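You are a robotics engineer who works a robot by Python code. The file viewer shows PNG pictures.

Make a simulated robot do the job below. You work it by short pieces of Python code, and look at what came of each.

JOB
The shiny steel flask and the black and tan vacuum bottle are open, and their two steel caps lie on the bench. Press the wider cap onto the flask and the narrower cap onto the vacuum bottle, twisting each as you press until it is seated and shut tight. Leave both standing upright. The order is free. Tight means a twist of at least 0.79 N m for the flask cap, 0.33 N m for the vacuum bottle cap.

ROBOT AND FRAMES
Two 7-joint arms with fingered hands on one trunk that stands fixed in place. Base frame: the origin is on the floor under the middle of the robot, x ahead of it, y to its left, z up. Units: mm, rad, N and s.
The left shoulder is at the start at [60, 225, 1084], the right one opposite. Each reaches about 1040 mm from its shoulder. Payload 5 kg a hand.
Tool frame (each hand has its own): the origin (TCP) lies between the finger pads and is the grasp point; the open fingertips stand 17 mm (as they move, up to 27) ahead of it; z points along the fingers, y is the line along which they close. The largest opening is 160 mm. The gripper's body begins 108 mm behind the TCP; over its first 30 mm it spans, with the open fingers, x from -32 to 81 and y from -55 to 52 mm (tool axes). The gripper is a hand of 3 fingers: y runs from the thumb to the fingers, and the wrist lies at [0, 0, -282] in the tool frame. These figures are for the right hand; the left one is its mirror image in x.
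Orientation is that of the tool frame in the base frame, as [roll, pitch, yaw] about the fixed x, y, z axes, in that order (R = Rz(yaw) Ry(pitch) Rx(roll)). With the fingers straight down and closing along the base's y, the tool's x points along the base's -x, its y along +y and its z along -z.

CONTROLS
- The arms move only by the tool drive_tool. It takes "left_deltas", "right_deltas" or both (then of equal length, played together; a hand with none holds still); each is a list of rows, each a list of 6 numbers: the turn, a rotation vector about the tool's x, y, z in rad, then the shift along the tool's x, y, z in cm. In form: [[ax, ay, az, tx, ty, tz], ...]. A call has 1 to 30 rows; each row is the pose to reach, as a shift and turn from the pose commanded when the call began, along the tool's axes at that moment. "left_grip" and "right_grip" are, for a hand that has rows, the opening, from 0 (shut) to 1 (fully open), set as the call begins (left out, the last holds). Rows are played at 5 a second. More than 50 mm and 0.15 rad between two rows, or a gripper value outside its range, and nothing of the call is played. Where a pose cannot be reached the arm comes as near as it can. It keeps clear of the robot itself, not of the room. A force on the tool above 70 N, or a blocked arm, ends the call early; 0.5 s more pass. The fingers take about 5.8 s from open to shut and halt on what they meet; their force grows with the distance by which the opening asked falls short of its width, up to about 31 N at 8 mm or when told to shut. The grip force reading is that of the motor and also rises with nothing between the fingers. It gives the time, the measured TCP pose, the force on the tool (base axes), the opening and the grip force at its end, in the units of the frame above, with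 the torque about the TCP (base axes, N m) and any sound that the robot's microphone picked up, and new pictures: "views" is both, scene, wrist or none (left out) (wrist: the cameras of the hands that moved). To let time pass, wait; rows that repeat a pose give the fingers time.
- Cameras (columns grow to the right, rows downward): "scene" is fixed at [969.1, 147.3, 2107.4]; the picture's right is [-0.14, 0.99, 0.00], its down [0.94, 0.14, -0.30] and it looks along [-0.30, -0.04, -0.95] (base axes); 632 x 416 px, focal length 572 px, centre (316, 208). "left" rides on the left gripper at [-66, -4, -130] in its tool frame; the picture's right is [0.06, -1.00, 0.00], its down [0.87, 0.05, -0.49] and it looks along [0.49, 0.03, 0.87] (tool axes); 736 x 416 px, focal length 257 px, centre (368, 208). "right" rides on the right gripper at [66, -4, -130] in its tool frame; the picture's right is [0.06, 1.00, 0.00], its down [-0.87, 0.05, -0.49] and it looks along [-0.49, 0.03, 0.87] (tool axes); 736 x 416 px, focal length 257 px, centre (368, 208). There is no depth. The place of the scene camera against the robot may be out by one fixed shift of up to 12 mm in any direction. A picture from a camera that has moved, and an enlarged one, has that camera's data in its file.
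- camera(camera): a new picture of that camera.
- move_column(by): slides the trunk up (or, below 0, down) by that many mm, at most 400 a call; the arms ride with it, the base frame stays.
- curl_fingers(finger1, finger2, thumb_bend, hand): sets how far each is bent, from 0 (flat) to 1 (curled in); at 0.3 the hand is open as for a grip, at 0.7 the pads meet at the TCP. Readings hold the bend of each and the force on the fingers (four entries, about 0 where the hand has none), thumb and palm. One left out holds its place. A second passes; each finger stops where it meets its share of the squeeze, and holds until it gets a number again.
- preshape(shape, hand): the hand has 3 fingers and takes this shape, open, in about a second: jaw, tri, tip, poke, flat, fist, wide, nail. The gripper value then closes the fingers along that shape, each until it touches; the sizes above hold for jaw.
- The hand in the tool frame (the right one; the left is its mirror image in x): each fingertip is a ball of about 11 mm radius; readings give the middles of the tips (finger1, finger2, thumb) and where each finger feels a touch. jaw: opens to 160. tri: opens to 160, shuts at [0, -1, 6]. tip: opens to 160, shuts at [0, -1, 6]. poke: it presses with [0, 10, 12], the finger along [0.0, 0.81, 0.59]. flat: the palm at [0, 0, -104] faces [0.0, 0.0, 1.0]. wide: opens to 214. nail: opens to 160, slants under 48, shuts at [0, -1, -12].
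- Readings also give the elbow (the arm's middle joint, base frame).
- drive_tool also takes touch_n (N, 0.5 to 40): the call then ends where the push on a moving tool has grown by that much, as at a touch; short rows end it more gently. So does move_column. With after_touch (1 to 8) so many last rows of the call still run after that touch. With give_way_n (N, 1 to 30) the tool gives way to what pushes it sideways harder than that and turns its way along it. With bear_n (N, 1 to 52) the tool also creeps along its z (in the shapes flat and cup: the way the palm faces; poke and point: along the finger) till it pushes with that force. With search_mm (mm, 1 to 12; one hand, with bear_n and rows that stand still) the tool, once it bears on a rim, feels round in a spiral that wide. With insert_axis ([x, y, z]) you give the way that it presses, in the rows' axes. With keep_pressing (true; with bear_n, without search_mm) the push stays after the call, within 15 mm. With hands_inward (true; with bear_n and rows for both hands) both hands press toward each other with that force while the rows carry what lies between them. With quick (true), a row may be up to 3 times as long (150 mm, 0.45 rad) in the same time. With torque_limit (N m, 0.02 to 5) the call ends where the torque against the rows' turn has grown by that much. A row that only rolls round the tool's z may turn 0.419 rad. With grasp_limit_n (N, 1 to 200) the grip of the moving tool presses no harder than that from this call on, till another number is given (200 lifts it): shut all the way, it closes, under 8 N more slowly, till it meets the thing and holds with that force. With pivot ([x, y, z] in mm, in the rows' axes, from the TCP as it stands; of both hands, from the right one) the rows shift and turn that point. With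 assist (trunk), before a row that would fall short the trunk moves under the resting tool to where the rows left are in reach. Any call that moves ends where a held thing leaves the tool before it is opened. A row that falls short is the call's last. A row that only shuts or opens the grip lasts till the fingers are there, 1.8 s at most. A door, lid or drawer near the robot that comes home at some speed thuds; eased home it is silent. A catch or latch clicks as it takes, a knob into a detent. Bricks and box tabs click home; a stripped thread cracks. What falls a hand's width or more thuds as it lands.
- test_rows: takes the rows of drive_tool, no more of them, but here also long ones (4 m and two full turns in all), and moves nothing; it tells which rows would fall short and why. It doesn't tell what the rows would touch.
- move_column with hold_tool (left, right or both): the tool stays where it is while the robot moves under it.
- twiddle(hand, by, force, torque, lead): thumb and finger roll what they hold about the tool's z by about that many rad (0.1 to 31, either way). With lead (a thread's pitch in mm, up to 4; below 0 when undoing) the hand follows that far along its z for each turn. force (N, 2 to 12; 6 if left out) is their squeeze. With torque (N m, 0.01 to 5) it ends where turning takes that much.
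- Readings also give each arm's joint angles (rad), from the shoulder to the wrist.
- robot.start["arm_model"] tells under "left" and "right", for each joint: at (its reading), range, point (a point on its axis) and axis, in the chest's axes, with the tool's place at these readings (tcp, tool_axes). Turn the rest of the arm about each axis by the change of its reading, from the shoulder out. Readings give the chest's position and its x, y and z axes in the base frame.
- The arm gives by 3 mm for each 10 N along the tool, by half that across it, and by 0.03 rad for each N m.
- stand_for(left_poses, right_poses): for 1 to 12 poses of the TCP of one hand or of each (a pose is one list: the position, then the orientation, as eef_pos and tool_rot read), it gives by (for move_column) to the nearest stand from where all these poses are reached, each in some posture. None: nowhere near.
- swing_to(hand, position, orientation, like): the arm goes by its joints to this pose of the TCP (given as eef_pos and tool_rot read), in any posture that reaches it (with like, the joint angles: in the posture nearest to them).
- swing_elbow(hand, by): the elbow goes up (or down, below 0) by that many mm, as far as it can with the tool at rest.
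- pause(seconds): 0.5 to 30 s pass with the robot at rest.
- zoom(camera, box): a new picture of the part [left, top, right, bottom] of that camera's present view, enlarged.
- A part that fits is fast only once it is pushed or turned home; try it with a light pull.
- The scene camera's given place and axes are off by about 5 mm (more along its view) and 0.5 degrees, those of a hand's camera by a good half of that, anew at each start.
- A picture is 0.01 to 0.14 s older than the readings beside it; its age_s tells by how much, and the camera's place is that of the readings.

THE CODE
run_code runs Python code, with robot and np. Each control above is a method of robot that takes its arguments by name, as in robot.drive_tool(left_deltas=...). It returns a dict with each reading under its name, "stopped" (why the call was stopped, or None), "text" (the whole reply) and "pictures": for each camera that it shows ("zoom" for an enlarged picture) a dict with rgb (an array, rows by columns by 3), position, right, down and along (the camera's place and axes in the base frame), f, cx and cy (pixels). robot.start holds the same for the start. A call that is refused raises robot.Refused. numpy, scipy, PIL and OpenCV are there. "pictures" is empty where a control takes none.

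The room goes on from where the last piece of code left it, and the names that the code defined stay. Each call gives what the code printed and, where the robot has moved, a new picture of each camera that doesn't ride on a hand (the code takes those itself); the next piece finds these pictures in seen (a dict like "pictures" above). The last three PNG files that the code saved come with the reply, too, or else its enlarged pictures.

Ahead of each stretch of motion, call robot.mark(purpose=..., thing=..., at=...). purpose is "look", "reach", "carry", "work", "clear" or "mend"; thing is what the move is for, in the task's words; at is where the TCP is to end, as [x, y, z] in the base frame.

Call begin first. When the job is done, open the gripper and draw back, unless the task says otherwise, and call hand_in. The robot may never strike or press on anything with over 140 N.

Request:
begin()

```text
The code runs in /workdir/runs/start0.
time_s: 0.0
left_eef_pos: [606.5, 371.6, 1138.6]
left_tool_rot: [3.142, 0.001, -3.142]
left_wrist_force: [-0.9, -0.3, 0.4]
left_ft_torque: [0.01, -0.05, -0.03]
left_finger_gap: 159.7
left_grip_force: 0.1
left_shape: jaw
left_bend: [0.3, 0.3, 0.3]
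left_finger forces: [0.1, 0.0, 0.0, 0.0, 0.0, 0.0]
left_fingertips: [[-14.9, 90.0, 5.9], [15.1, 91.6, 6.2], [-0.5, -91.9, 5.3]]
left_joint angles: [0.007, 0.396, -0.051, 1.255, -0.885, 1.78, 0.993]
left_elbow: [251.5, 348.8, 1417.0]
right_eef_pos: [627.6, -161.6, 1118.0]
right_tool_rot: [-3.14, -0.001, 3.141]
right_wrist_force: [-0.1, 0.1, -0.5]
right_ft_torque: [0.0, -0.03, -0.01]
right_finger_gap: 160.0
right_grip_force: 0.0
right_shape: jaw
right_bend: [0.3, 0.3, 0.3]
right_finger forces: [0.0, 0.0, 0.0, 0.0, 0.0, 0.0]
right_fingertips: [[14.9, 90.0, 7.1], [-14.9, 90.3, 7.0], [-0.3, -91.5, 5.0]]
right_joint angles: [-0.447, 0.552, -0.262, 1.279, -0.721, 1.688, -1.822]
right_elbow: [284.3, -246.7, 1419.2]
trunk travel left (down, up): [-472.0, 118.0]
chest position: [0.8, 0.5, 1082.9]
chest axes: [[1.0, -0.0002, -0.0001], [0.0002, 1.0, -0.0001], [0.0001, 0.0001, 1.0]]
at 0 s; pictures: scene
```

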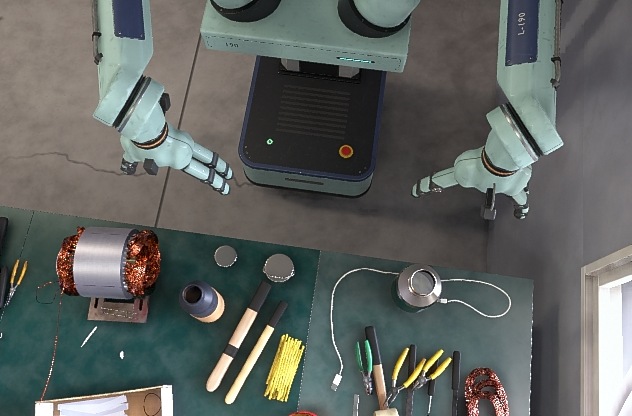

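```python
from PIL import Image
import json
print(robot.start.keys())
print({k:v for k,v in robot.start.items() if k not in('pictures','text')})
def save(p,name,scale=1):
    im=Image.fromarray(np.asarray(p['rgb']).astype(np.uint8))
    if scale!=1: im=im.resize((int(im.width*scale),int(im.height*scale)),Image.LANCZOS)
    im.save(name)
def meta(p): return {k:v for k,v in p.items() if k!='rgb'}
S0=robot.start['pictures']['scene']; print(meta(S0))
L0=robot.camera(camera='left')['pictures']['left']; R0=robot.camera(camera='right')['pictures']['right']
print(meta(L0),meta(R0))
save(S0,'s0.png',2);save(L0,'l0.png',2);save(R0,'r0.png',2)
```

```text
dict_keys(['stopped', 'text', 'time_s', 'left_eef_pos', 'left_tool_rot', 'left_wrist_force', 'left_ft_torque', 'left_finger_gap', 'left_grip_force', 'left_shape', 'left_bend', 'left_finger forces', 'left_fingertips', 'left_joint angles', 'left_elbow', 'right_eef_pos', 'right_tool_rot', 'right_wrist_force', 'right_ft_torque', 'right_finger_gap', 'right_grip_force', 'right_shape', 'right_bend', 'right_finger forces', 'right_fingertips', 'right_joint angles', 'right_elbow', 'trunk travel left (down, up)', 'chest position', 'chest axes', 'pictures', 'arm_model'])
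{'stopped': None, 'time_s': 0.0, 'left_eef_pos': [606.5, 371.6, 1138.6], 'left_tool_rot': [3.142, 0.001, -3.142], 'left_wrist_force': [-0.9, -0.3, 0.4], 'left_ft_torque': [0.01, -0.05, -0.03], 'left_finger_gap': 159.7, 'left_grip_force': 0.1, 'left_shape': 'jaw', 'left_bend': [0.3, 0.3, 0.3], 'left_finger forces': [0.1, 0.0, 0.0, 0.0, 0.0, 0.0], 'left_fingertips': [[-14.9, 90.0, 5.9], [15.1, 91.6, 6.2], [-0.5, -91.9, 5.3]], 'left_joint angles': [0.007, 0.396, -0.051, 1.255, -0.885, 1.78, 0.993], 'left_elbow': [251.5, 348.8, 1417.0], 'right_eef_pos': [627.6, -161.6, 1118.0], 'right_tool_rot': [-3.14, -0.001, 3.141], 'right_wrist_force': [-0.1, 0.1, -0.5], 'right_ft_torque': [0.0, -0.03, -0.01], 'right_finger_gap': 160.0, 'right_grip_force': 0.0, 'right_shape': 'jaw', 'right_bend': [0.3, 0.3, 0.3], 'right_finger forces': [0.0, 0.0, 0.0, 0.0, 0.0, 0.0], 'right_fingertips': [[14.9, 90.0, 7.1], [-14.9, 90.3, 7.0], [-0.3, -91.5, 5.0]], 'right_joint angles': [-0.447, 0.552, -0.262, 1.279, -0.721, 1.688, -1.822], 'right_elbow': [284.3, -246.7, 1419.2], 'trunk travel left (down, up)': [-472.0, 118.0], 'chest position': [0.8, 0.5, 1082.9], 'chest axes': [[1.0, -0.0002, -0.0001], [0.0002, 1.0, -0.0001], [0.0001, 0.0001, 1.0]], 'arm_model': {'left': {'at': [0.00768, 0.39602, -0.05079, 1.25542, -0.88471, 1.77989, 0.99239], 'range': [[-2.25147, 2.25147], [-1.46608, 2.05949], [-2.56563, 2.56563], [0.03491, 2.56563], [-2.86234, 2.86234], [-2.86234, 2.86234], [-3.00197, 3.00197]], 'point': [[59.9, 166.2, -160.3], [59.9, 224.8, 0.1], [106.4, 263.2, 104.4], [250.6, 349.9, 333.0], [366.3, 365.5, 358.9], [605.5, 371.5, 336.3], [605.5, 371.5, 266.3]], 'axis': [[-0.0001, 0.3428, 0.9394], [-0.0077, 0.9394, -0.3428], [-0.3857, -0.3191, -0.8657], [-0.0545, 0.9445, -0.3239], [-0.9952, -0.0251, 0.0943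], [-0.4735, 0.725, 0.5002], [-0.0003, -0.0003, 1.0]], 'slides': [False, False, False, False, False, False, False], 'tcp': [605.5, 371.6, 54.6], 'tool_axes': [[-1.0, 0.0001, -0.0003], [0.0001, 1.0, 0.0003], [0.0003, 0.0003, -1.0]]}, 'right': {'at': [-0.44768, 0.5524, -0.26128, 1.27898, -0.72012, 1.68704, -1.82143], 'range': [[-2.25147, 2.25147], [-1.46608, 2.05949], [-2.56563, 2.56563], [0.03491, 2.56563], [-2.86234, 2.86234], [-2.86234, 2.86234], [-3.00197, 3.00197]], 'point': [[59.9, -166.3, -160.4], [59.9, -224.9, 0.1], [116.9, -234.4, 105.8], [283.0, -245.2, 335.7], [398.9, -222.6, 354.8], [627.9, -161.4, 315.6], [627.9, -161.4, 245.6]], 'axis': [[0.0001, 0.343, -0.9394], [-0.4329, 0.8468, 0.3091], [0.4729, -0.0786, 0.8776], [-0.2199, 0.954, 0.204], [0.9532, 0.2546, -0.1631], [0.2151, 0.8389, -0.5001], [0.0002, 0.0001, -1.0]], 'slides': [False, False, False, False, False, False, False], 'tcp': [628.0, -161.4, 33.9], 'tool_axes': [[-1.0, 0.0002, -0.0002], [0.0002, 1.0, 0.0001], [0.0002, 0.0001, -1.0]]}}}
{'position': array([ 969.1,  147.3, 2107.4]), 'right': array([-0.1442,  0.9895,  0.    ]), 'down': array([ 0.9442,  0.1376, -0.2992]), 'along': array([-0.2961, -0.0431, -0.9542]), 'f': 571.5, 'cx': 316.0, 'cy': 208.0, 'age_s': 0.047}
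{'position': array([ 673.2,  369.6, 1268.1]), 'right': array([-6.29e-02, -9.98e-01, -2.00e-04]), 'down': array([-0.8686,  0.0546,  0.4925]), 'along': array([-0.4914,  0.0312, -0.8703]), 'f': 256.7, 'cx': 368.0, 'cy': 208.0, 'age_s': 0.046} {'position': array([ 559.1, -166.4, 1248.2]), 'right': array([-6.160e-02,  9.981e-01,  4.000e-04]), 'down': array([0.8693, 0.0536, 0.4914]), 'along': array([ 0.4905,  0.0306, -0.8709]), 'f': 256.7, 'cx': 368.0, 'cy': 208.0, 'age_s': 0.046}
at 0 s; pictures: s0.png, l0.png, r0.png
```

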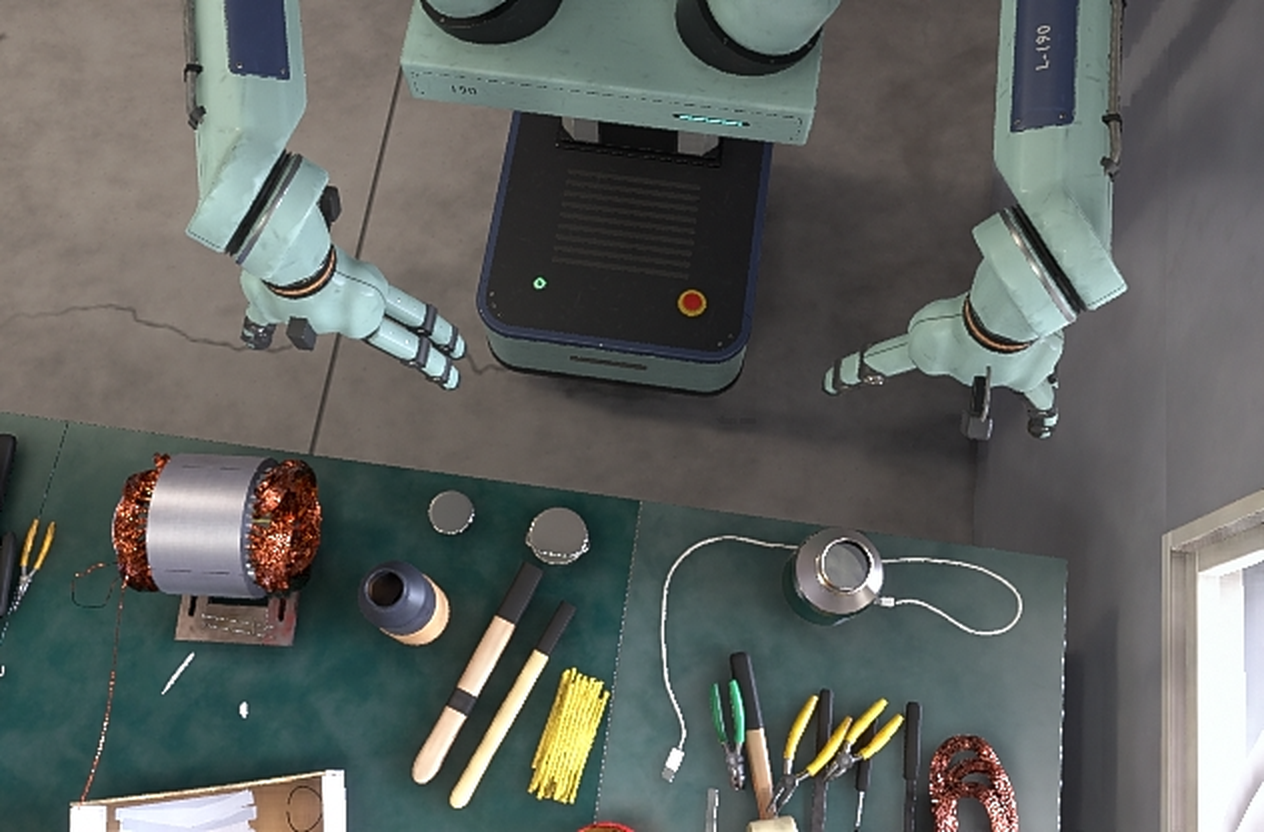

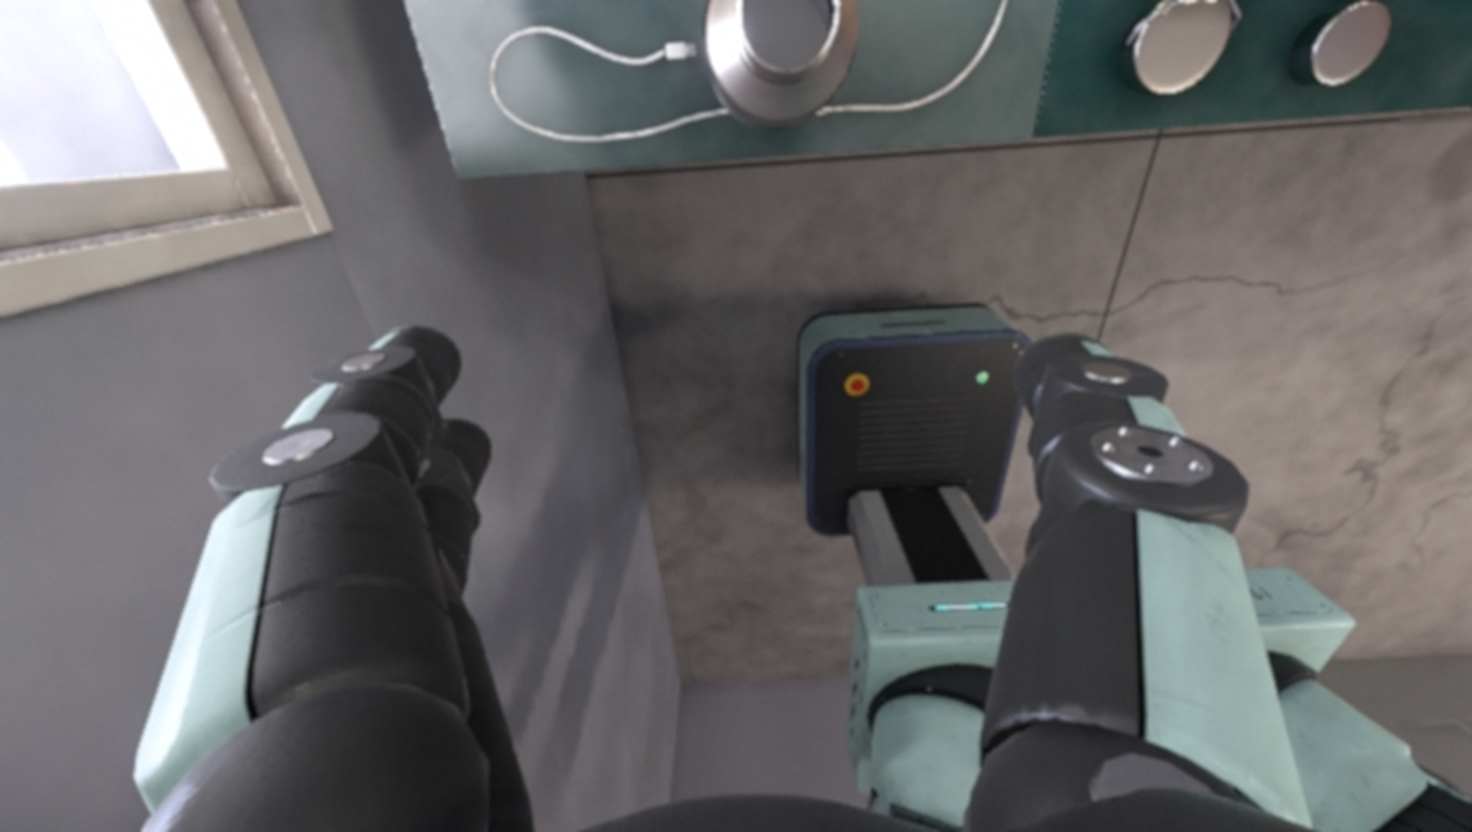

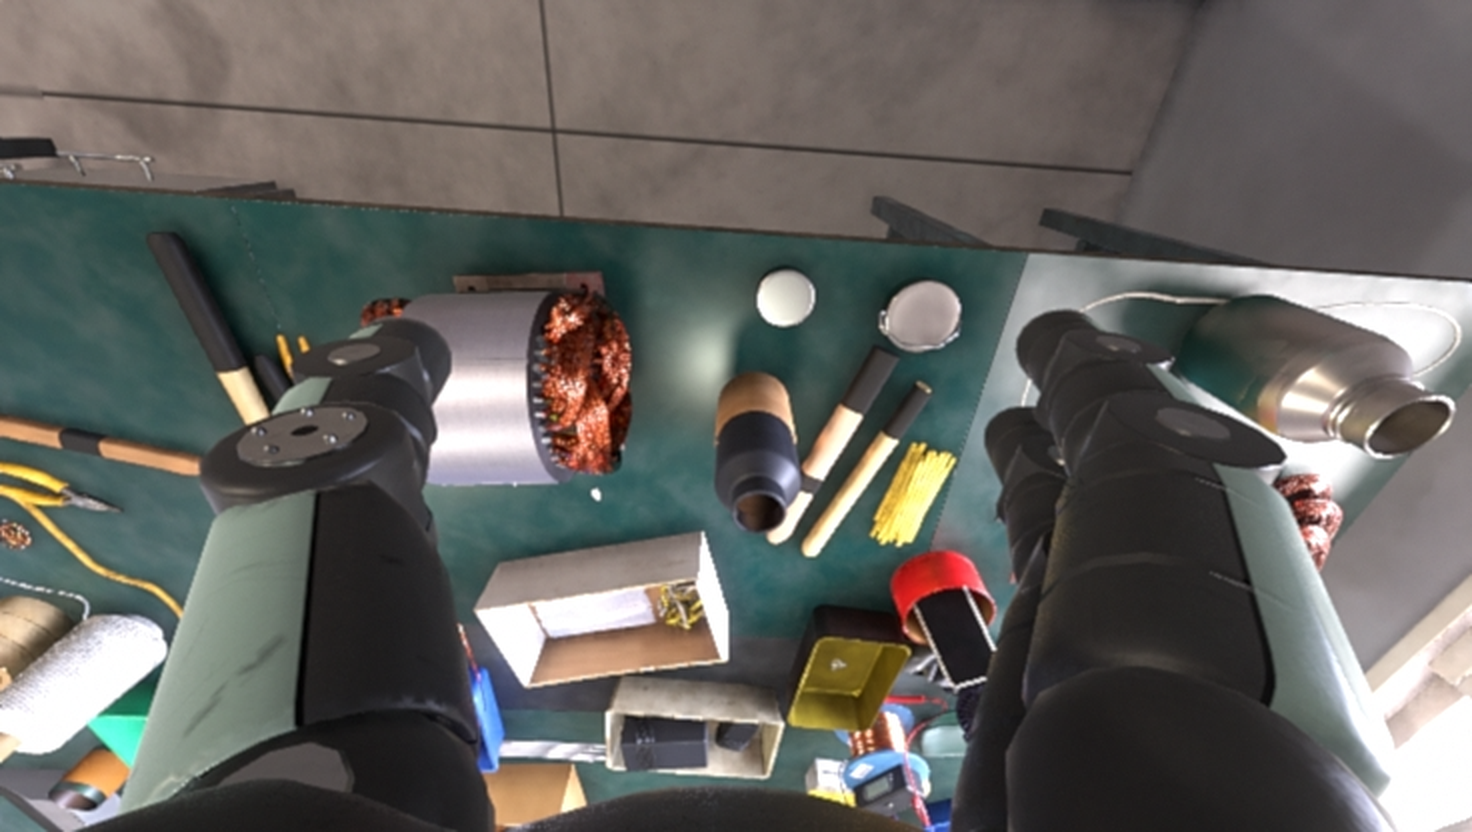

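```python
def zoom(cam,box):
    return robot.zoom(camera=cam,box=box)['pictures']['zoom']
Zs_caps=zoom('scene',[200,230,310,300]);print(meta(Zs_caps),Zs_caps['rgb'].shape)
Zs_bot=zoom('scene',[155,265,255,335]);print(meta(Zs_bot),Zs_bot['rgb'].shape)
Zs_fl=zoom('scene',[368,252,468,322]);print(meta(Zs_fl),Zs_fl['rgb'].shape)
save(Zs_caps,'a.png',2);save(Zs_bot,'b.png',2);save(Zs_fl,'c.png',2)
```

```text
{'position': array([ 969.1,  147.3, 2107.4]), 'right': array([-0.1442,  0.9895,  0.    ]), 'down': array([ 0.9442,  0.1376, -0.2992]), 'along': array([-0.2961, -0.0431, -0.9542]), 'f': 3283.4, 'cx': 666.5, 'cy': -119.5, 'age_s': 0.047} (416, 632, 3)
{'position': array([ 969.1,  147.3, 2107.4]), 'right': array([-0.1442,  0.9895,  0.    ]), 'down': array([ 0.9442,  0.1376, -0.2992]), 'along': array([-0.2961, -0.0431, -0.9542]), 'f': 3396.2, 'cx': 975.7, 'cy': -338.7, 'age_s': 0.047} (416, 632, 3)
{'position': array([ 969.1,  147.3, 2107.4]), 'right': array([-0.1442,  0.9895,  0.    ]), 'down': array([ 0.9442,  0.1376, -0.2992]), 'along': array([-0.2961, -0.0431, -0.9542]), 'f': 3396.2, 'cx': -290.2, 'cy': -261.5, 'age_s': 0.047} (416, 632, 3)
at 0 s; pictures: a.png, b.png, c.png
```

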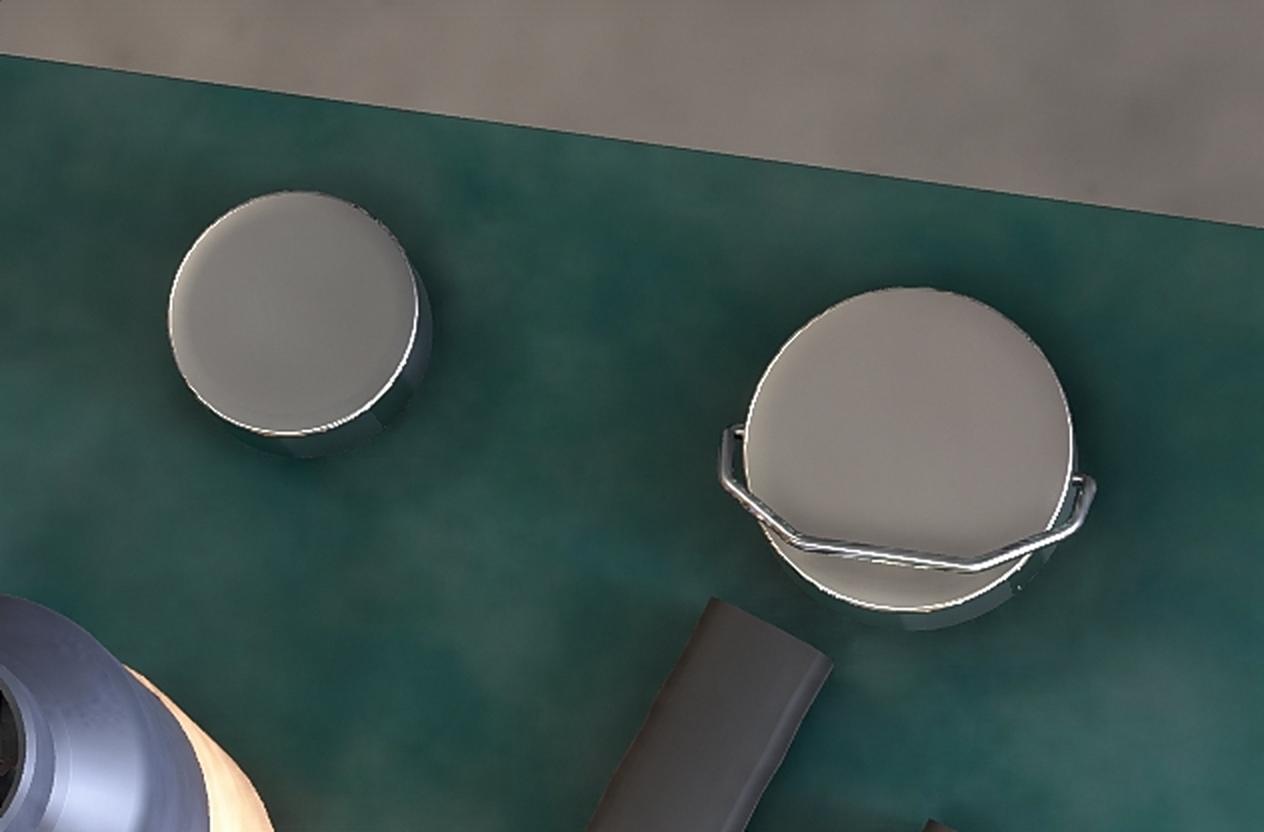

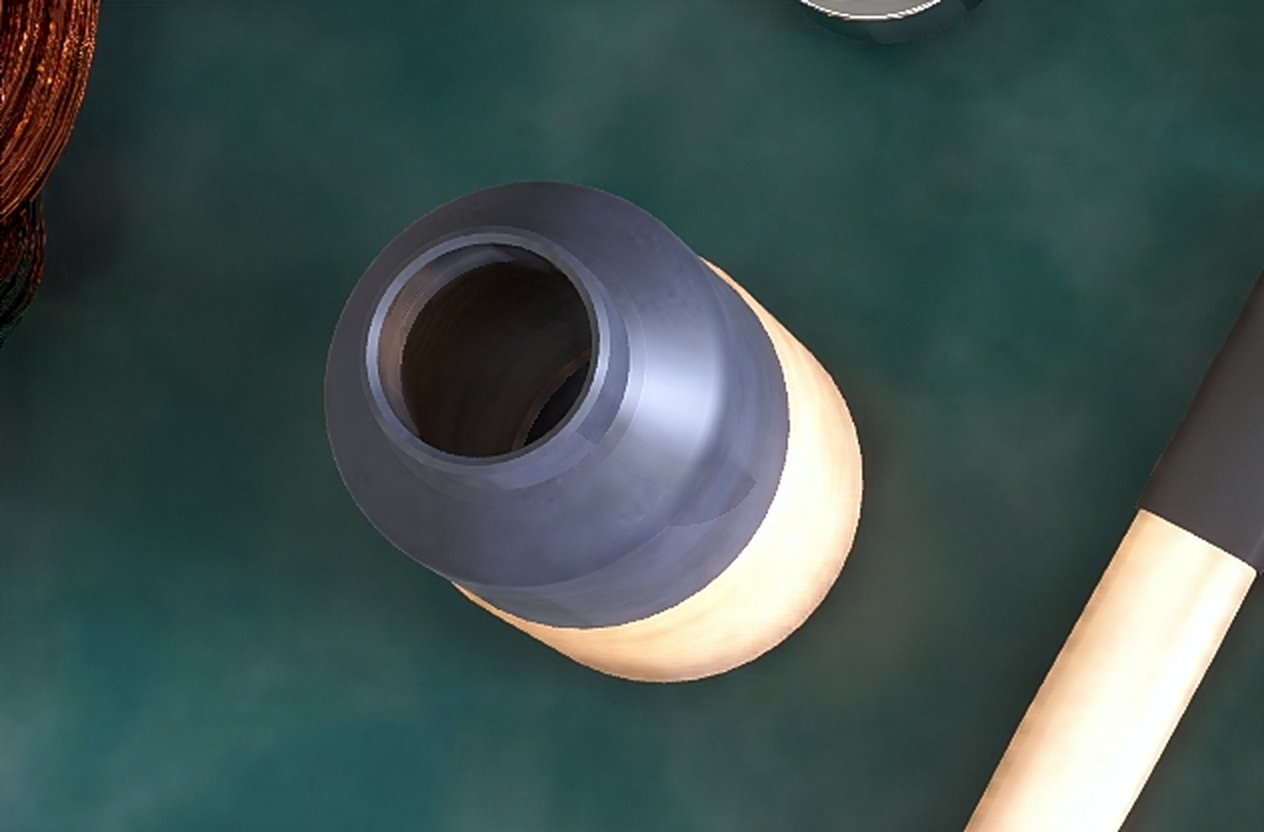

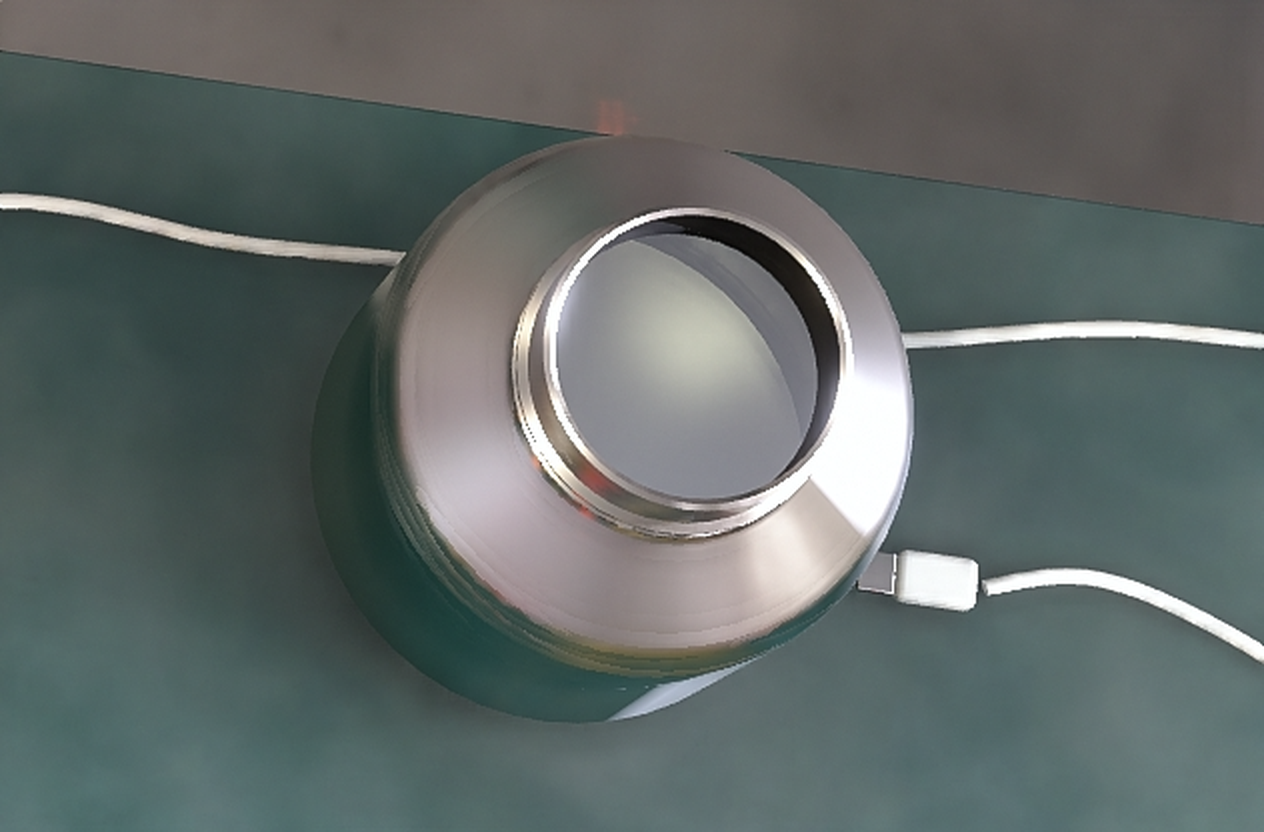

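```python
Zr_caps=zoom('right',[368,118,494,190]);print(meta(Zr_caps),Zr_caps['rgb'].shape)
Zr_bot=zoom('right',[310,178,450,274]);print(meta(Zr_bot),Zr_bot['rgb'].shape)
Zr_fl=zoom('right',[570,135,736,245]);print(meta(Zr_fl),Zr_fl['rgb'].shape)
save(Zr_caps,'a.png',2);save(Zr_bot,'b.png',2);save(Zr_fl,'c.png',2)
```

```text
{'position': array([ 559.1, -166.4, 1248.2]), 'right': array([-6.160e-02,  9.981e-01,  4.000e-04]), 'down': array([0.8693, 0.0536, 0.4914]), 'along': array([ 0.4905,  0.0306, -0.8709]), 'f': 1483.4, 'cx': 4.0, 'cy': 520.0, 'age_s': 0.046} (416, 736, 3)
{'position': array([ 559.1, -166.4, 1248.2]), 'right': array([-6.160e-02,  9.981e-01,  4.000e-04]), 'down': array([0.8693, 0.0536, 0.4914]), 'along': array([ 0.4905,  0.0306, -0.8709]), 'f': 1112.5, 'cx': 316.0, 'cy': 130.0, 'age_s': 0.046} (416, 736, 3)
{'position': array([ 559.1, -166.4, 1248.2]), 'right': array([-6.160e-02,  9.981e-01,  4.000e-04]), 'down': array([0.8693, 0.0536, 0.4914]), 'along': array([ 0.4905,  0.0306, -0.8709]), 'f': 970.9, 'cx': -655.7, 'cy': 276.1, 'age_s': 0.046} (416, 736, 3)
at 0 s; pictures: a.png, b.png, c.png
```

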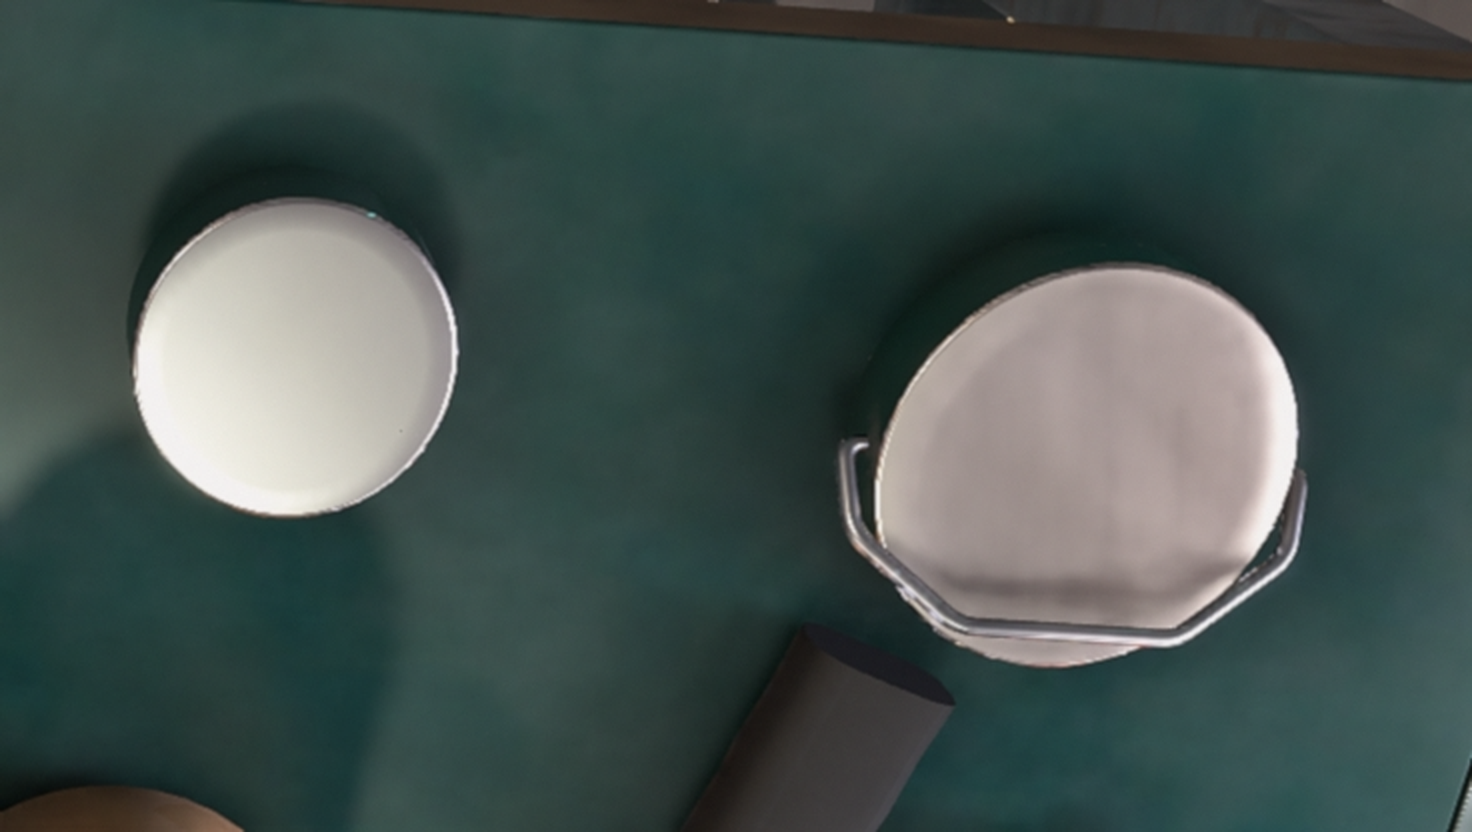

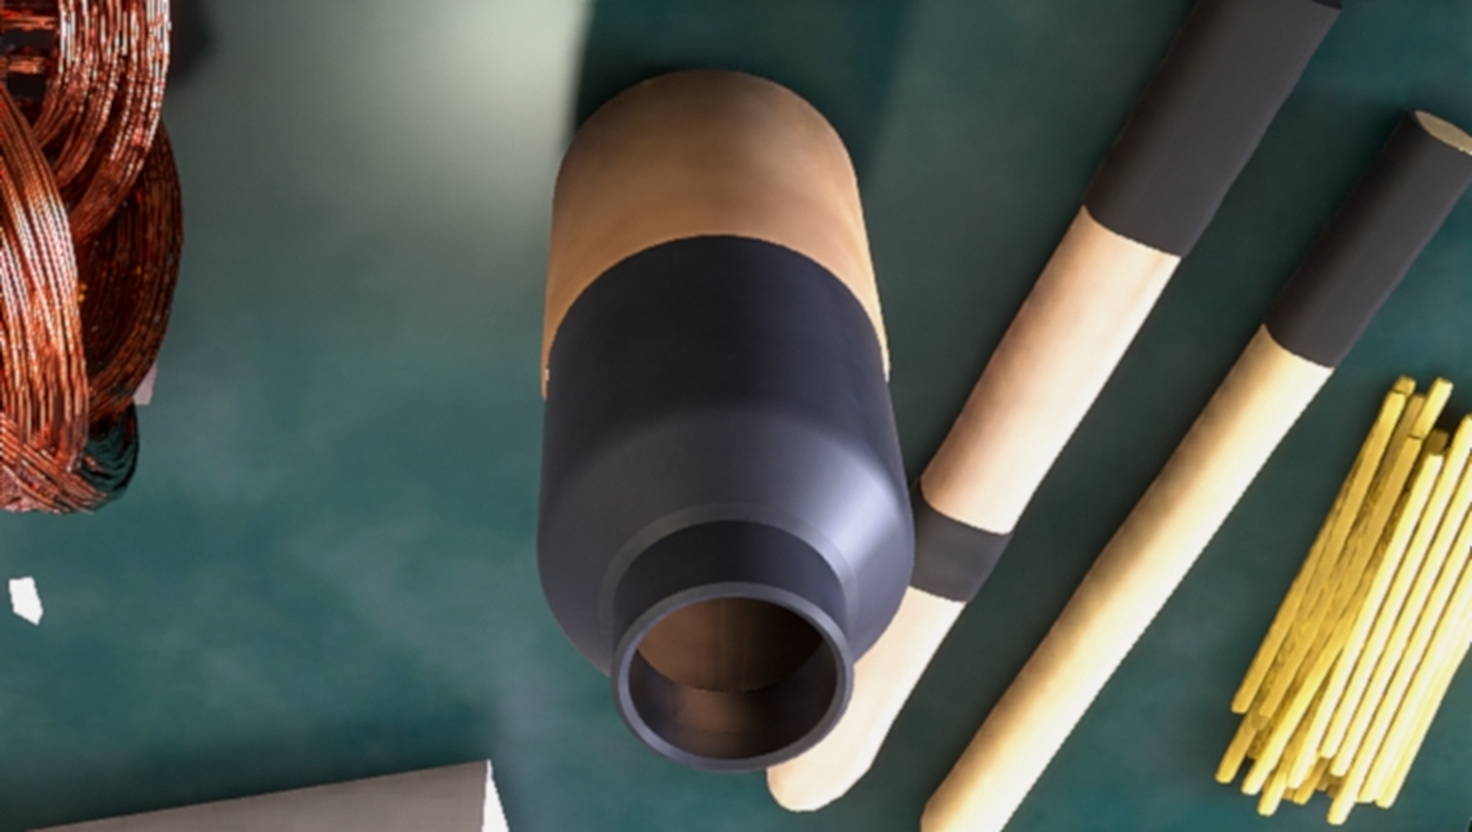

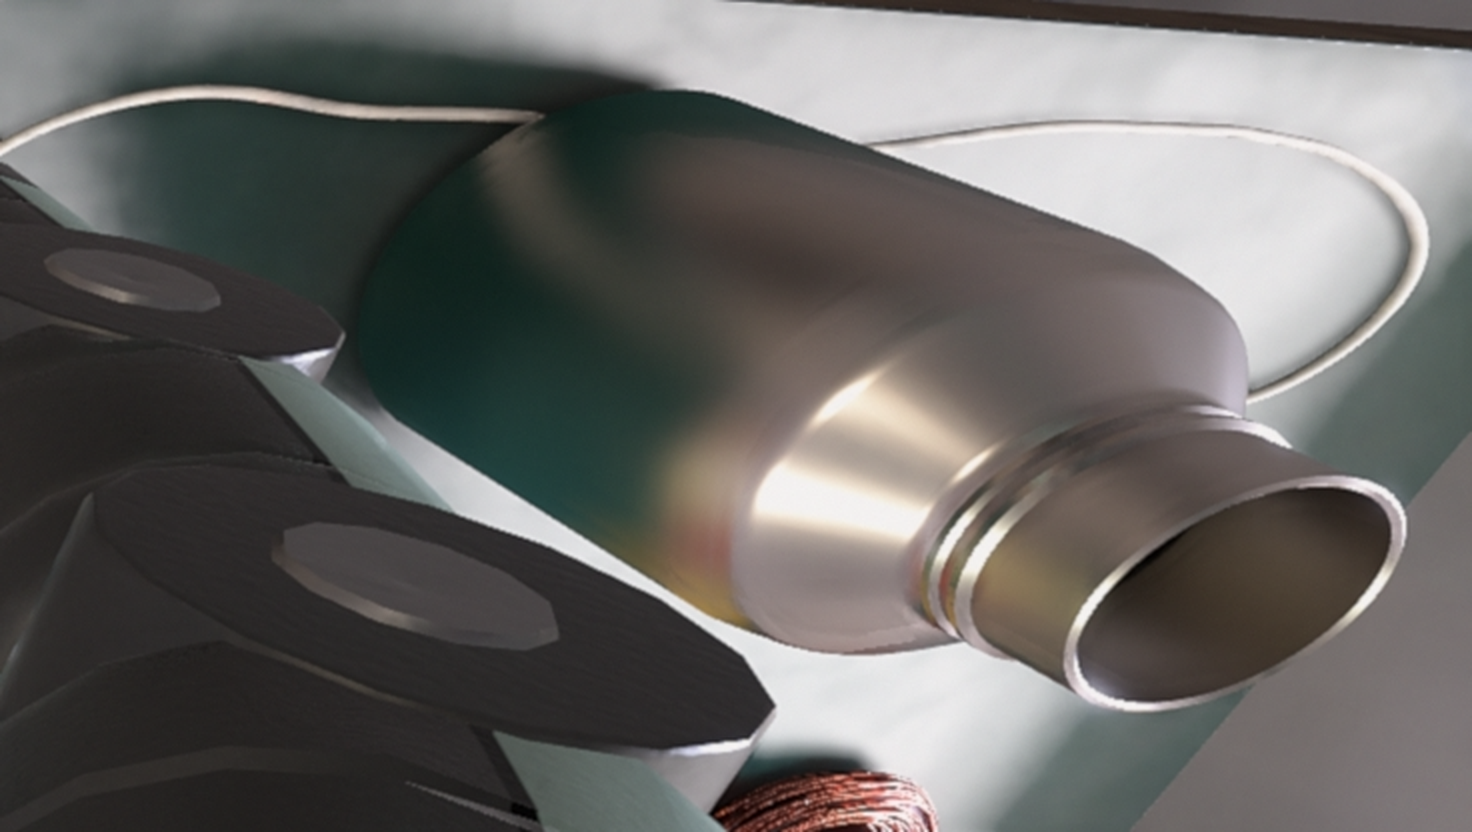

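```python
Zl_caps=zoom('left',[550,0,710,80]);print(meta(Zl_caps),Zl_caps['rgb'].shape)
Zl_fl=zoom('left',[320,0,460,80]);print(meta(Zl_fl),Zl_fl['rgb'].shape)
save(Zl_caps,'a.png',2);save(Zl_fl,'b.png',2)
```

```text
{'position': array([ 673.2,  369.6, 1268.1]), 'right': array([-6.29e-02, -9.98e-01, -2.00e-04]), 'down': array([-0.8686,  0.0546,  0.4925]), 'along': array([-0.4914,  0.0312, -0.8703]), 'f': 1181.0, 'cx': -837.2, 'cy': 956.8, 'age_s': 0.046} (416, 736, 3)
{'position': array([ 673.2,  369.6, 1268.1]), 'right': array([-6.29e-02, -9.98e-01, -2.00e-04]), 'down': array([-0.8686,  0.0546,  0.4925]), 'along': array([-0.4914,  0.0312, -0.8703]), 'f': 1335.0, 'cx': 253.6, 'cy': 1081.6, 'age_s': 0.046} (416, 736, 3)
at 0 s; pictures: a.png, b.png
```

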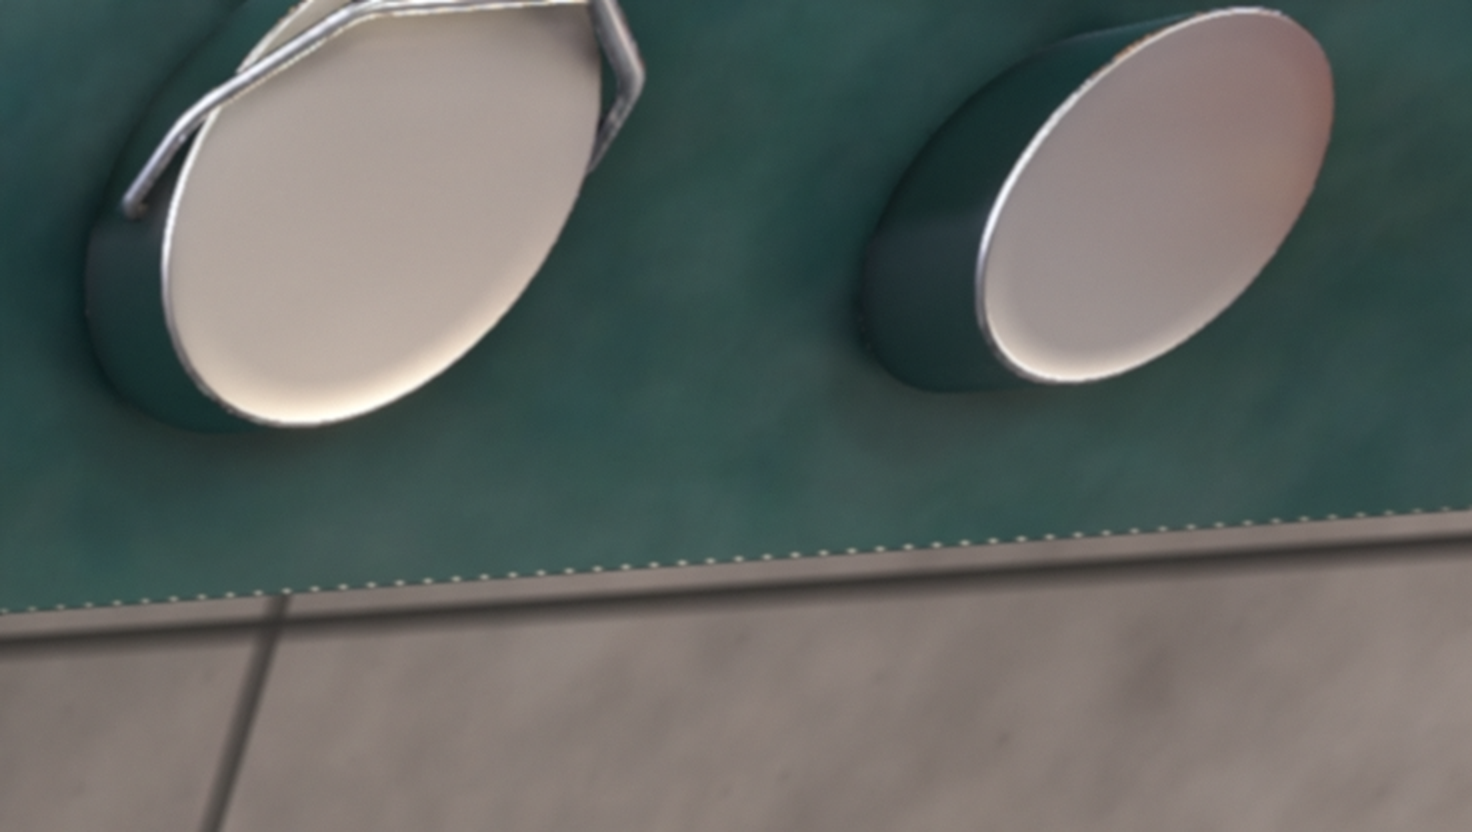

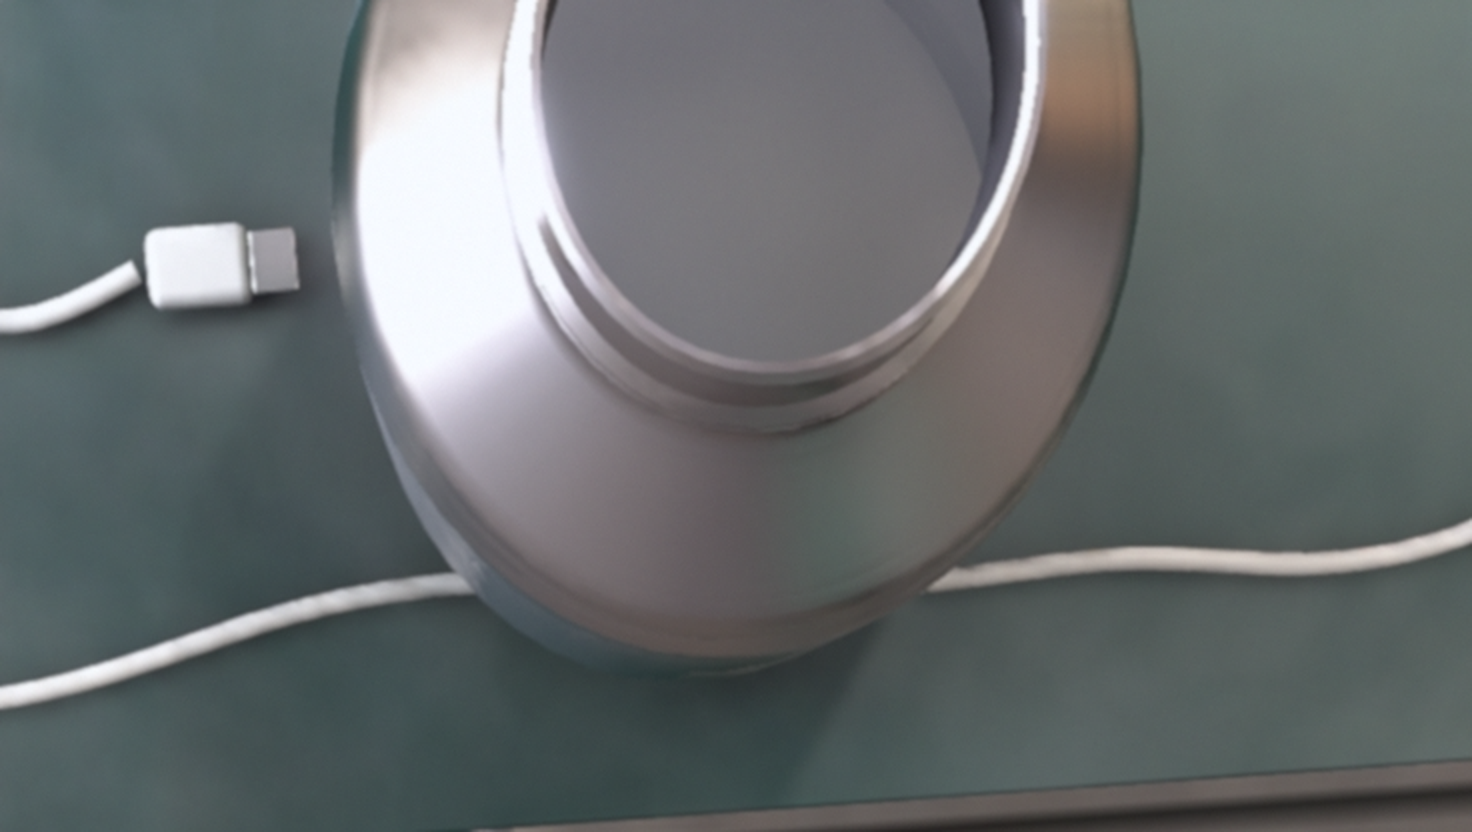

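```python
from scipy.optimize import least_squares
from scipy.spatial.transform import Rotation as Rot
from PIL import ImageDraw
def ray(p,u,v):
    d=np.array(p['along'])+np.array(p['right'])*(u-p['cx'])/p['f']+np.array(p['down'])*(v-p['cy'])/p['f']
    return d/np.linalg.norm(d)
def onz(p,u,v,z):
    d=ray(p,u,v);o=np.array(p['position']);return o+d*(z-o[2])/d[2]
def proj(p,X):
    X=np.atleast_2d(X)-np.array(p['position'])
    z=X@np.array(p['along'])
    return np.stack([p['cx']+p['f']*(X@np.array(p['right']))/z,p['cy']+p['f']*(X@np.array(p['down']))/z],1)
def circ(c,r,n=720):
    t=np.linspace(0,2*np.pi,n);return np.stack([c[0]+r*np.cos(t),c[1]+r*np.sin(t),c[2]+0*t],1)
def cres(p,pts,c,r):
    # signed distance in mm (at the object) from pixel to projected circle
    out=[]
    P=proj(p,circ(c,r)); cen=proj(p,np.array(c))[0]
    dep=(np.array(c)-p['position'])@p['along']
    for q in pts:
        q=np.array(q)/2
        i=np.argmin(((P[:-1]-q)**2).sum(1)); t=P[i+1]-P[i-1 if i>0 else -2]; n=np.array([t[1],-t[0]]);n/=np.linalg.norm(n)
        if n@(P[i]-cen)<0:n=-n
        out.append(n@(q-P[i])*dep/p['f'])
    return out
obs={'scap':[('s',Zs_caps,[(168,318),(300,190),(420,305),(288,437)]),('r',Zr_caps,[(134,370),(300,197),(458,345),(290,518)]),('l',Zl_caps,[(977,280),(1070,383),(1334,100),(1245,7)])],
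'bcap':[('s',Zs_caps,[(744,450),(912,286),(1074,445),(908,613)]),('r',Zr_caps,[(874,505),(1120,262),(1298,420),(1050,668)]),('l',Zl_caps,[(161,265),(300,428),(601,90),(500,320)])],
'bot':[('s',Zs_bot,[(364,352),(492,227),(610,345),(480,467)]),('r',Zr_bot,[(612,680),(730,582),(853,675),(735,772)])],
'fl':[('s',Zs_fl,[(545,358),(695,208),(852,358),(700,510)]),('r',Zr_fl,[(1063,660),(1335,476),(1407,525),(1135,712)]),('l',Zl_fl,[(770,385),(1045,40),(600,295)])]}
def adj(p,b):
    q=dict(p);R=Rot.from_rotvec(b[3:]).as_matrix()
    q['position']=np.array(p['position'])+b[:3]
    for k in('right','down','along'):q[k]=R@np.array(p[k])
    return q
names=list(obs)
x0=np.array([[650,-100,850,24],[670,20,850,30],[760,-130,1000,20],[700,340,1000,25]],float)
def F(x):
    C=x[:16].reshape(4,4);B=dict(zip('srl',x[16:].reshape(3,6)))
    r=[]
    for n,c in zip(names,C):
        for k,p,pts in obs[n]: r+=list(np.array(cres(adj(p,B[k]),pts,c[:3],c[3]))/0.3)
    r+=list(B['s'][:3]/8)+list(B['s'][3:]/0.006)
    for k in 'rl': r+=list(B[k][:3]/2)+list(B[k][3:]/0.004)
    return np.array(r)
for i,n in enumerate(names):
    A=np.zeros((3,3));b=np.zeros(3)
    for k,p,pts in obs[n][:2]:
        d=ray(p,*np.mean(pts,0)/2);M=np.eye(3)-np.outer(d,d);A+=M;b+=M@p['position']
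    x0[i,:3]=np.linalg.solve(A,b)
print(x0)
sol=least_squares(F,np.r_[x0.ravel(),np.zeros(18)],x_scale=np.r_[np.ones(16),np.tile([1,1,1,.002,.002,.002],3)])
np.set_printoptions(precision=3,suppress=True,linewidth=150)
print(sol.x[:16].reshape(4,4));print(sol.x[16:].reshape(3,6));print(sol.fun)
cov=np.linalg.inv(sol.jac.T@sol.jac);print(np.sqrt(np.diag(cov))[:16].reshape(4,4))
B=dict(zip('srl',sol.x[16:].reshape(3,6)));C=dict(zip(names,sol.x[:16].reshape(4,4)))
```

```text
[[ 701.30253161 -110.4388586   759.20644264   24.        ]
 [ 710.93239309   23.21292949  764.19790916   30.        ]
 [ 824.90693568 -130.92518323  929.84002569   20.        ]
 [ 725.42597864  341.70225236  920.13249636   25.        ]]
[[ 697.659 -114.085  776.889   26.148]
 [ 707.823   17.135  775.814   34.321]
 [ 818.409 -134.197  939.154   21.249]
 [ 723.255  336.768  919.6     27.234]]
[[-3.183 -1.14   5.702 -0.003  0.002 -0.004]
 [ 1.315  0.541 -1.589 -0.007 -0.001 -0.   ]
 [-1.116 -0.47   1.233 -0.001 -0.001 -0.   ]]
[ 0.     0.298  0.292  0.306 -0.359  0.71  -0.36   0.099 -0.013 -0.78   0.202 -0.257 -0.545  0.072 -0.787 -0.076 -0.383 -0.01  -0.604  1.022  0.64
  0.411 -0.116  0.523  0.281 -1.606 -0.079 -1.375  0.312  1.241  0.621  1.105 -0.428 -0.968 -0.165 -1.002  2.799 -1.394  2.59  -1.564  0.295 -0.617
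 -1.002 -0.398 -0.142  0.713 -0.532  0.301 -0.646  0.657  0.27  -0.795 -1.712 -0.362 -0.068 -0.558 -0.235  0.616 -0.178 -0.256 -0.074]
[[1.975 2.171 3.716 0.166]
 [1.919 1.883 3.597 0.201]
 [2.192 2.049 2.725 0.16 ]
 [1.812 1.96  3.171 0.169]]
at 0 s; pictures: none, as the robot has not moved
```

```python
def tri(lst):
    A=np.zeros((3,3));b=np.zeros(3)
    for p,(u,v) in lst:
        d=ray(p,u/2,v/2);M=np.eye(3)-np.outer(d,d);A+=M;b+=M@p['position']
    X=np.linalg.solve(A,b)
    return X,[np.linalg.norm(np.cross(X-p['position'],ray(p,u/2,v/2))).round(1) for p,(u,v) in lst]
s=lambda p:adj(p,B['s']); r_=lambda p:adj(p,B['r']); l_=lambda p:adj(p,B['l'])
print('mat corner',tri([(s(S0),(640,501)),(r_(R0),(1029,254)),(l_(L0),(1033,136))]))
print('usb',tri([(s(Zs_fl),(937,578)),(l_(Zl_fl),(196,262))]))
print('white bit',tri([(s(S0),(243,709)),(r_(R0),(596,494))]))
print('bail corner R(-y)',tri([(s(Zs_caps),(798,543)),(r_(Zr_caps),(962,624))]))
print('bail corner L(+y)',tri([(s(Zs_caps),(975,566)),(r_(Zr_caps),(1178,637)),(l_(Zl_caps),(355,10))]))
print('bail pivot +y',tri([(s(Zs_caps),(1089,483)),(l_(Zl_caps),(130,208))]))
print('bail pivot -y',tri([(s(Zs_caps),(729,432)),(r_(Zr_caps),(847,444))]))
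print('bail mid +y',tri([(s(Zs_caps),(1080,522)),(r_(Zr_caps),(1287,555)),(l_(Zl_caps),(195,112))]))
def over(p,circles,name,scale=2):
    im=Image.fromarray(np.asarray(p['rgb']).astype(np.uint8));im=im.resize((im.width*scale,im.height*scale),Image.LANCZOS)
    im=im.point(lambda v:255*(v/255)**0.65)
    d=ImageDraw.Draw(im)
    for c,r in circles:
        for q in proj(p,circ(c,r,90))*scale: d.ellipse([q[0]-1,q[1]-1,q[0]+1,q[1]+1],fill=(255,0,0))
    im.save(name)
sc,bc,bo,fl=[C[n] for n in names]
for n,c,pts in(('s',sc,[(863,290),(940,392),(1000,78)]),('b',bc,[(86,290),(200,433)])):
    f=least_squares(lambda z:cres(l_(Zl_caps),pts,[c[0],c[1],z[0]],c[3]),[750.]);print(n,f.x,f.fun)
f=least_squares(lambda z:cres(r_(Zr_bot),[(710,69),(575,135),(845,140)],[bo[0],bo[1],z[0]],z[1])+cres(s(Zs_bot),[(863,480),(665,683),(800,625)],[bo[0],bo[1],z[0]],z[1]),[750.,38]);print('bot base',f.x,f.fun)
f=least_squares(lambda z:cres(r_(Zr_bot),[(715,235),(580,295),(850,295)],[bo[0],bo[1],z[0]],z[1])+cres(s(Zs_bot),[(790,420),(580,629)],[bo[0],bo[1],z[0]],z[1]),[800.,38]);print('bot tan top',f.x,f.fun)
f=least_squares(lambda z:cres(r_(Zr_bot),[(720,408),(537,550),(914,545)],[bo[0],bo[1],z[0]],z[1])+cres(s(Zs_bot),[(324,400),(545,181)],[bo[0],bo[1],z[0]],z[1]),[880.,38]);print('bot shoulder',f.x,f.fun)
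f=least_squares(lambda z:cres(r_(Zr_bot),[(727,520),(612,612),(846,610)],[bo[0],bo[1],z[0]],z[1])+cres(s(Zs_bot),[(630,370),(505,489)],[bo[0],bo[1],z[0]],z[1]),[920.,21]);print('bot neck base',f.x,f.fun)
f=least_squares(lambda z:cres(r_(Zr_fl),[(355,335),(660,88),(450,175)],[fl[0],fl[1],z[0]],z[1])+cres(s(Zs_fl),[(311,465),(580,722)],[fl[0],fl[1],z[0]],z[1]),[750.,50]);print('fl base',f.x,f.fun)
f=least_squares(lambda z:cres(r_(Zr_fl),[(1248,375),(850,655)],[fl[0],fl[1],z[0]],z[1])+cres(s(Zs_fl),[(914,410),(640,135)],[fl[0],fl[1],z[0]],z[1])+cres(l_(Zl_fl),[(331,190),(1142,130),(710,677)],[fl[0],fl[1],z[0]],z[1]),[850.,50]);print('fl shoulder',f.x,f.fun)
f=least_squares(lambda z:cres(r_(Zr_fl),[(972,610),(1220,428)],[fl[0],fl[1],z[0]],fl[3]),[900.]);print('fl neck base',f.x,f.fun)
over(l_(Zl_caps),[(sc[:3],sc[3]),(bc[:3],bc[3]),([sc[0],sc[1],750],sc[3]),([bc[0],bc[1],750],bc[3])],'a.png')
over(r_(Zr_fl),[(fl[:3],fl[3]),([fl[0],fl[1],750],53)],'b.png')
over(l_(Zl_fl),[(fl[:3],fl[3])],'c.png')
```

```text
mat corner (array([647.788, 108.189, 755.666]), [np.float64(1.2), np.float64(0.7), np.float64(0.8)])
usb (array([728.395, 413.413, 760.605]), [np.float64(0.6), np.float64(0.6)])
white bit (array([ 955.159, -312.58 ,  757.101]), [np.float64(0.7), np.float64(0.7)])
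bail corner R(-y) (array([732.055,  -0.937, 785.81 ]), [np.float64(0.3), np.float64(0.3)])
bail corner L(+y) (array([731.826,  35.604, 784.935]), [np.float64(0.3), np.float64(0.3), np.float64(0.3)])
bail pivot +y (array([708.434,  54.638, 769.668]), [np.float64(0.2), np.float64(0.2)])
bail pivot -y (array([708.106, -20.863, 769.079]), [np.float64(0.3), np.float64(0.3)])
bail mid +y (array([719.384,  53.735, 778.382]), [np.float64(1.3), np.float64(0.8), np.float64(1.0)])
s [756.085] [ 0.189 -0.051 -0.384]
b [755.643] [-0.011  0.055]
bot base [762.301  37.989] [-0.057  0.544 -0.076 -0.522  0.297 -0.194]
bot tan top [842.373  36.539] [ 0.297  0.337 -1.    -0.239  0.615]
bot shoulder [905.602  35.728] [-0.113  0.483  0.055  0.299 -0.754]
bot neck base [921.046  21.685] [-0.027 -0.077 -0.092 -0.275  0.462]
fl base [758.713  48.92 ] [-1.768  5.609  1.187  0.173 -5.307]
fl shoulder [866.814  51.084] [ 2.4   -3.376 -2.034  0.301 -0.548 -3.056  4.763]
fl neck base [900.898] [-0.164  0.408]
at 0 s; pictures: a.png, b.png, c.png
```

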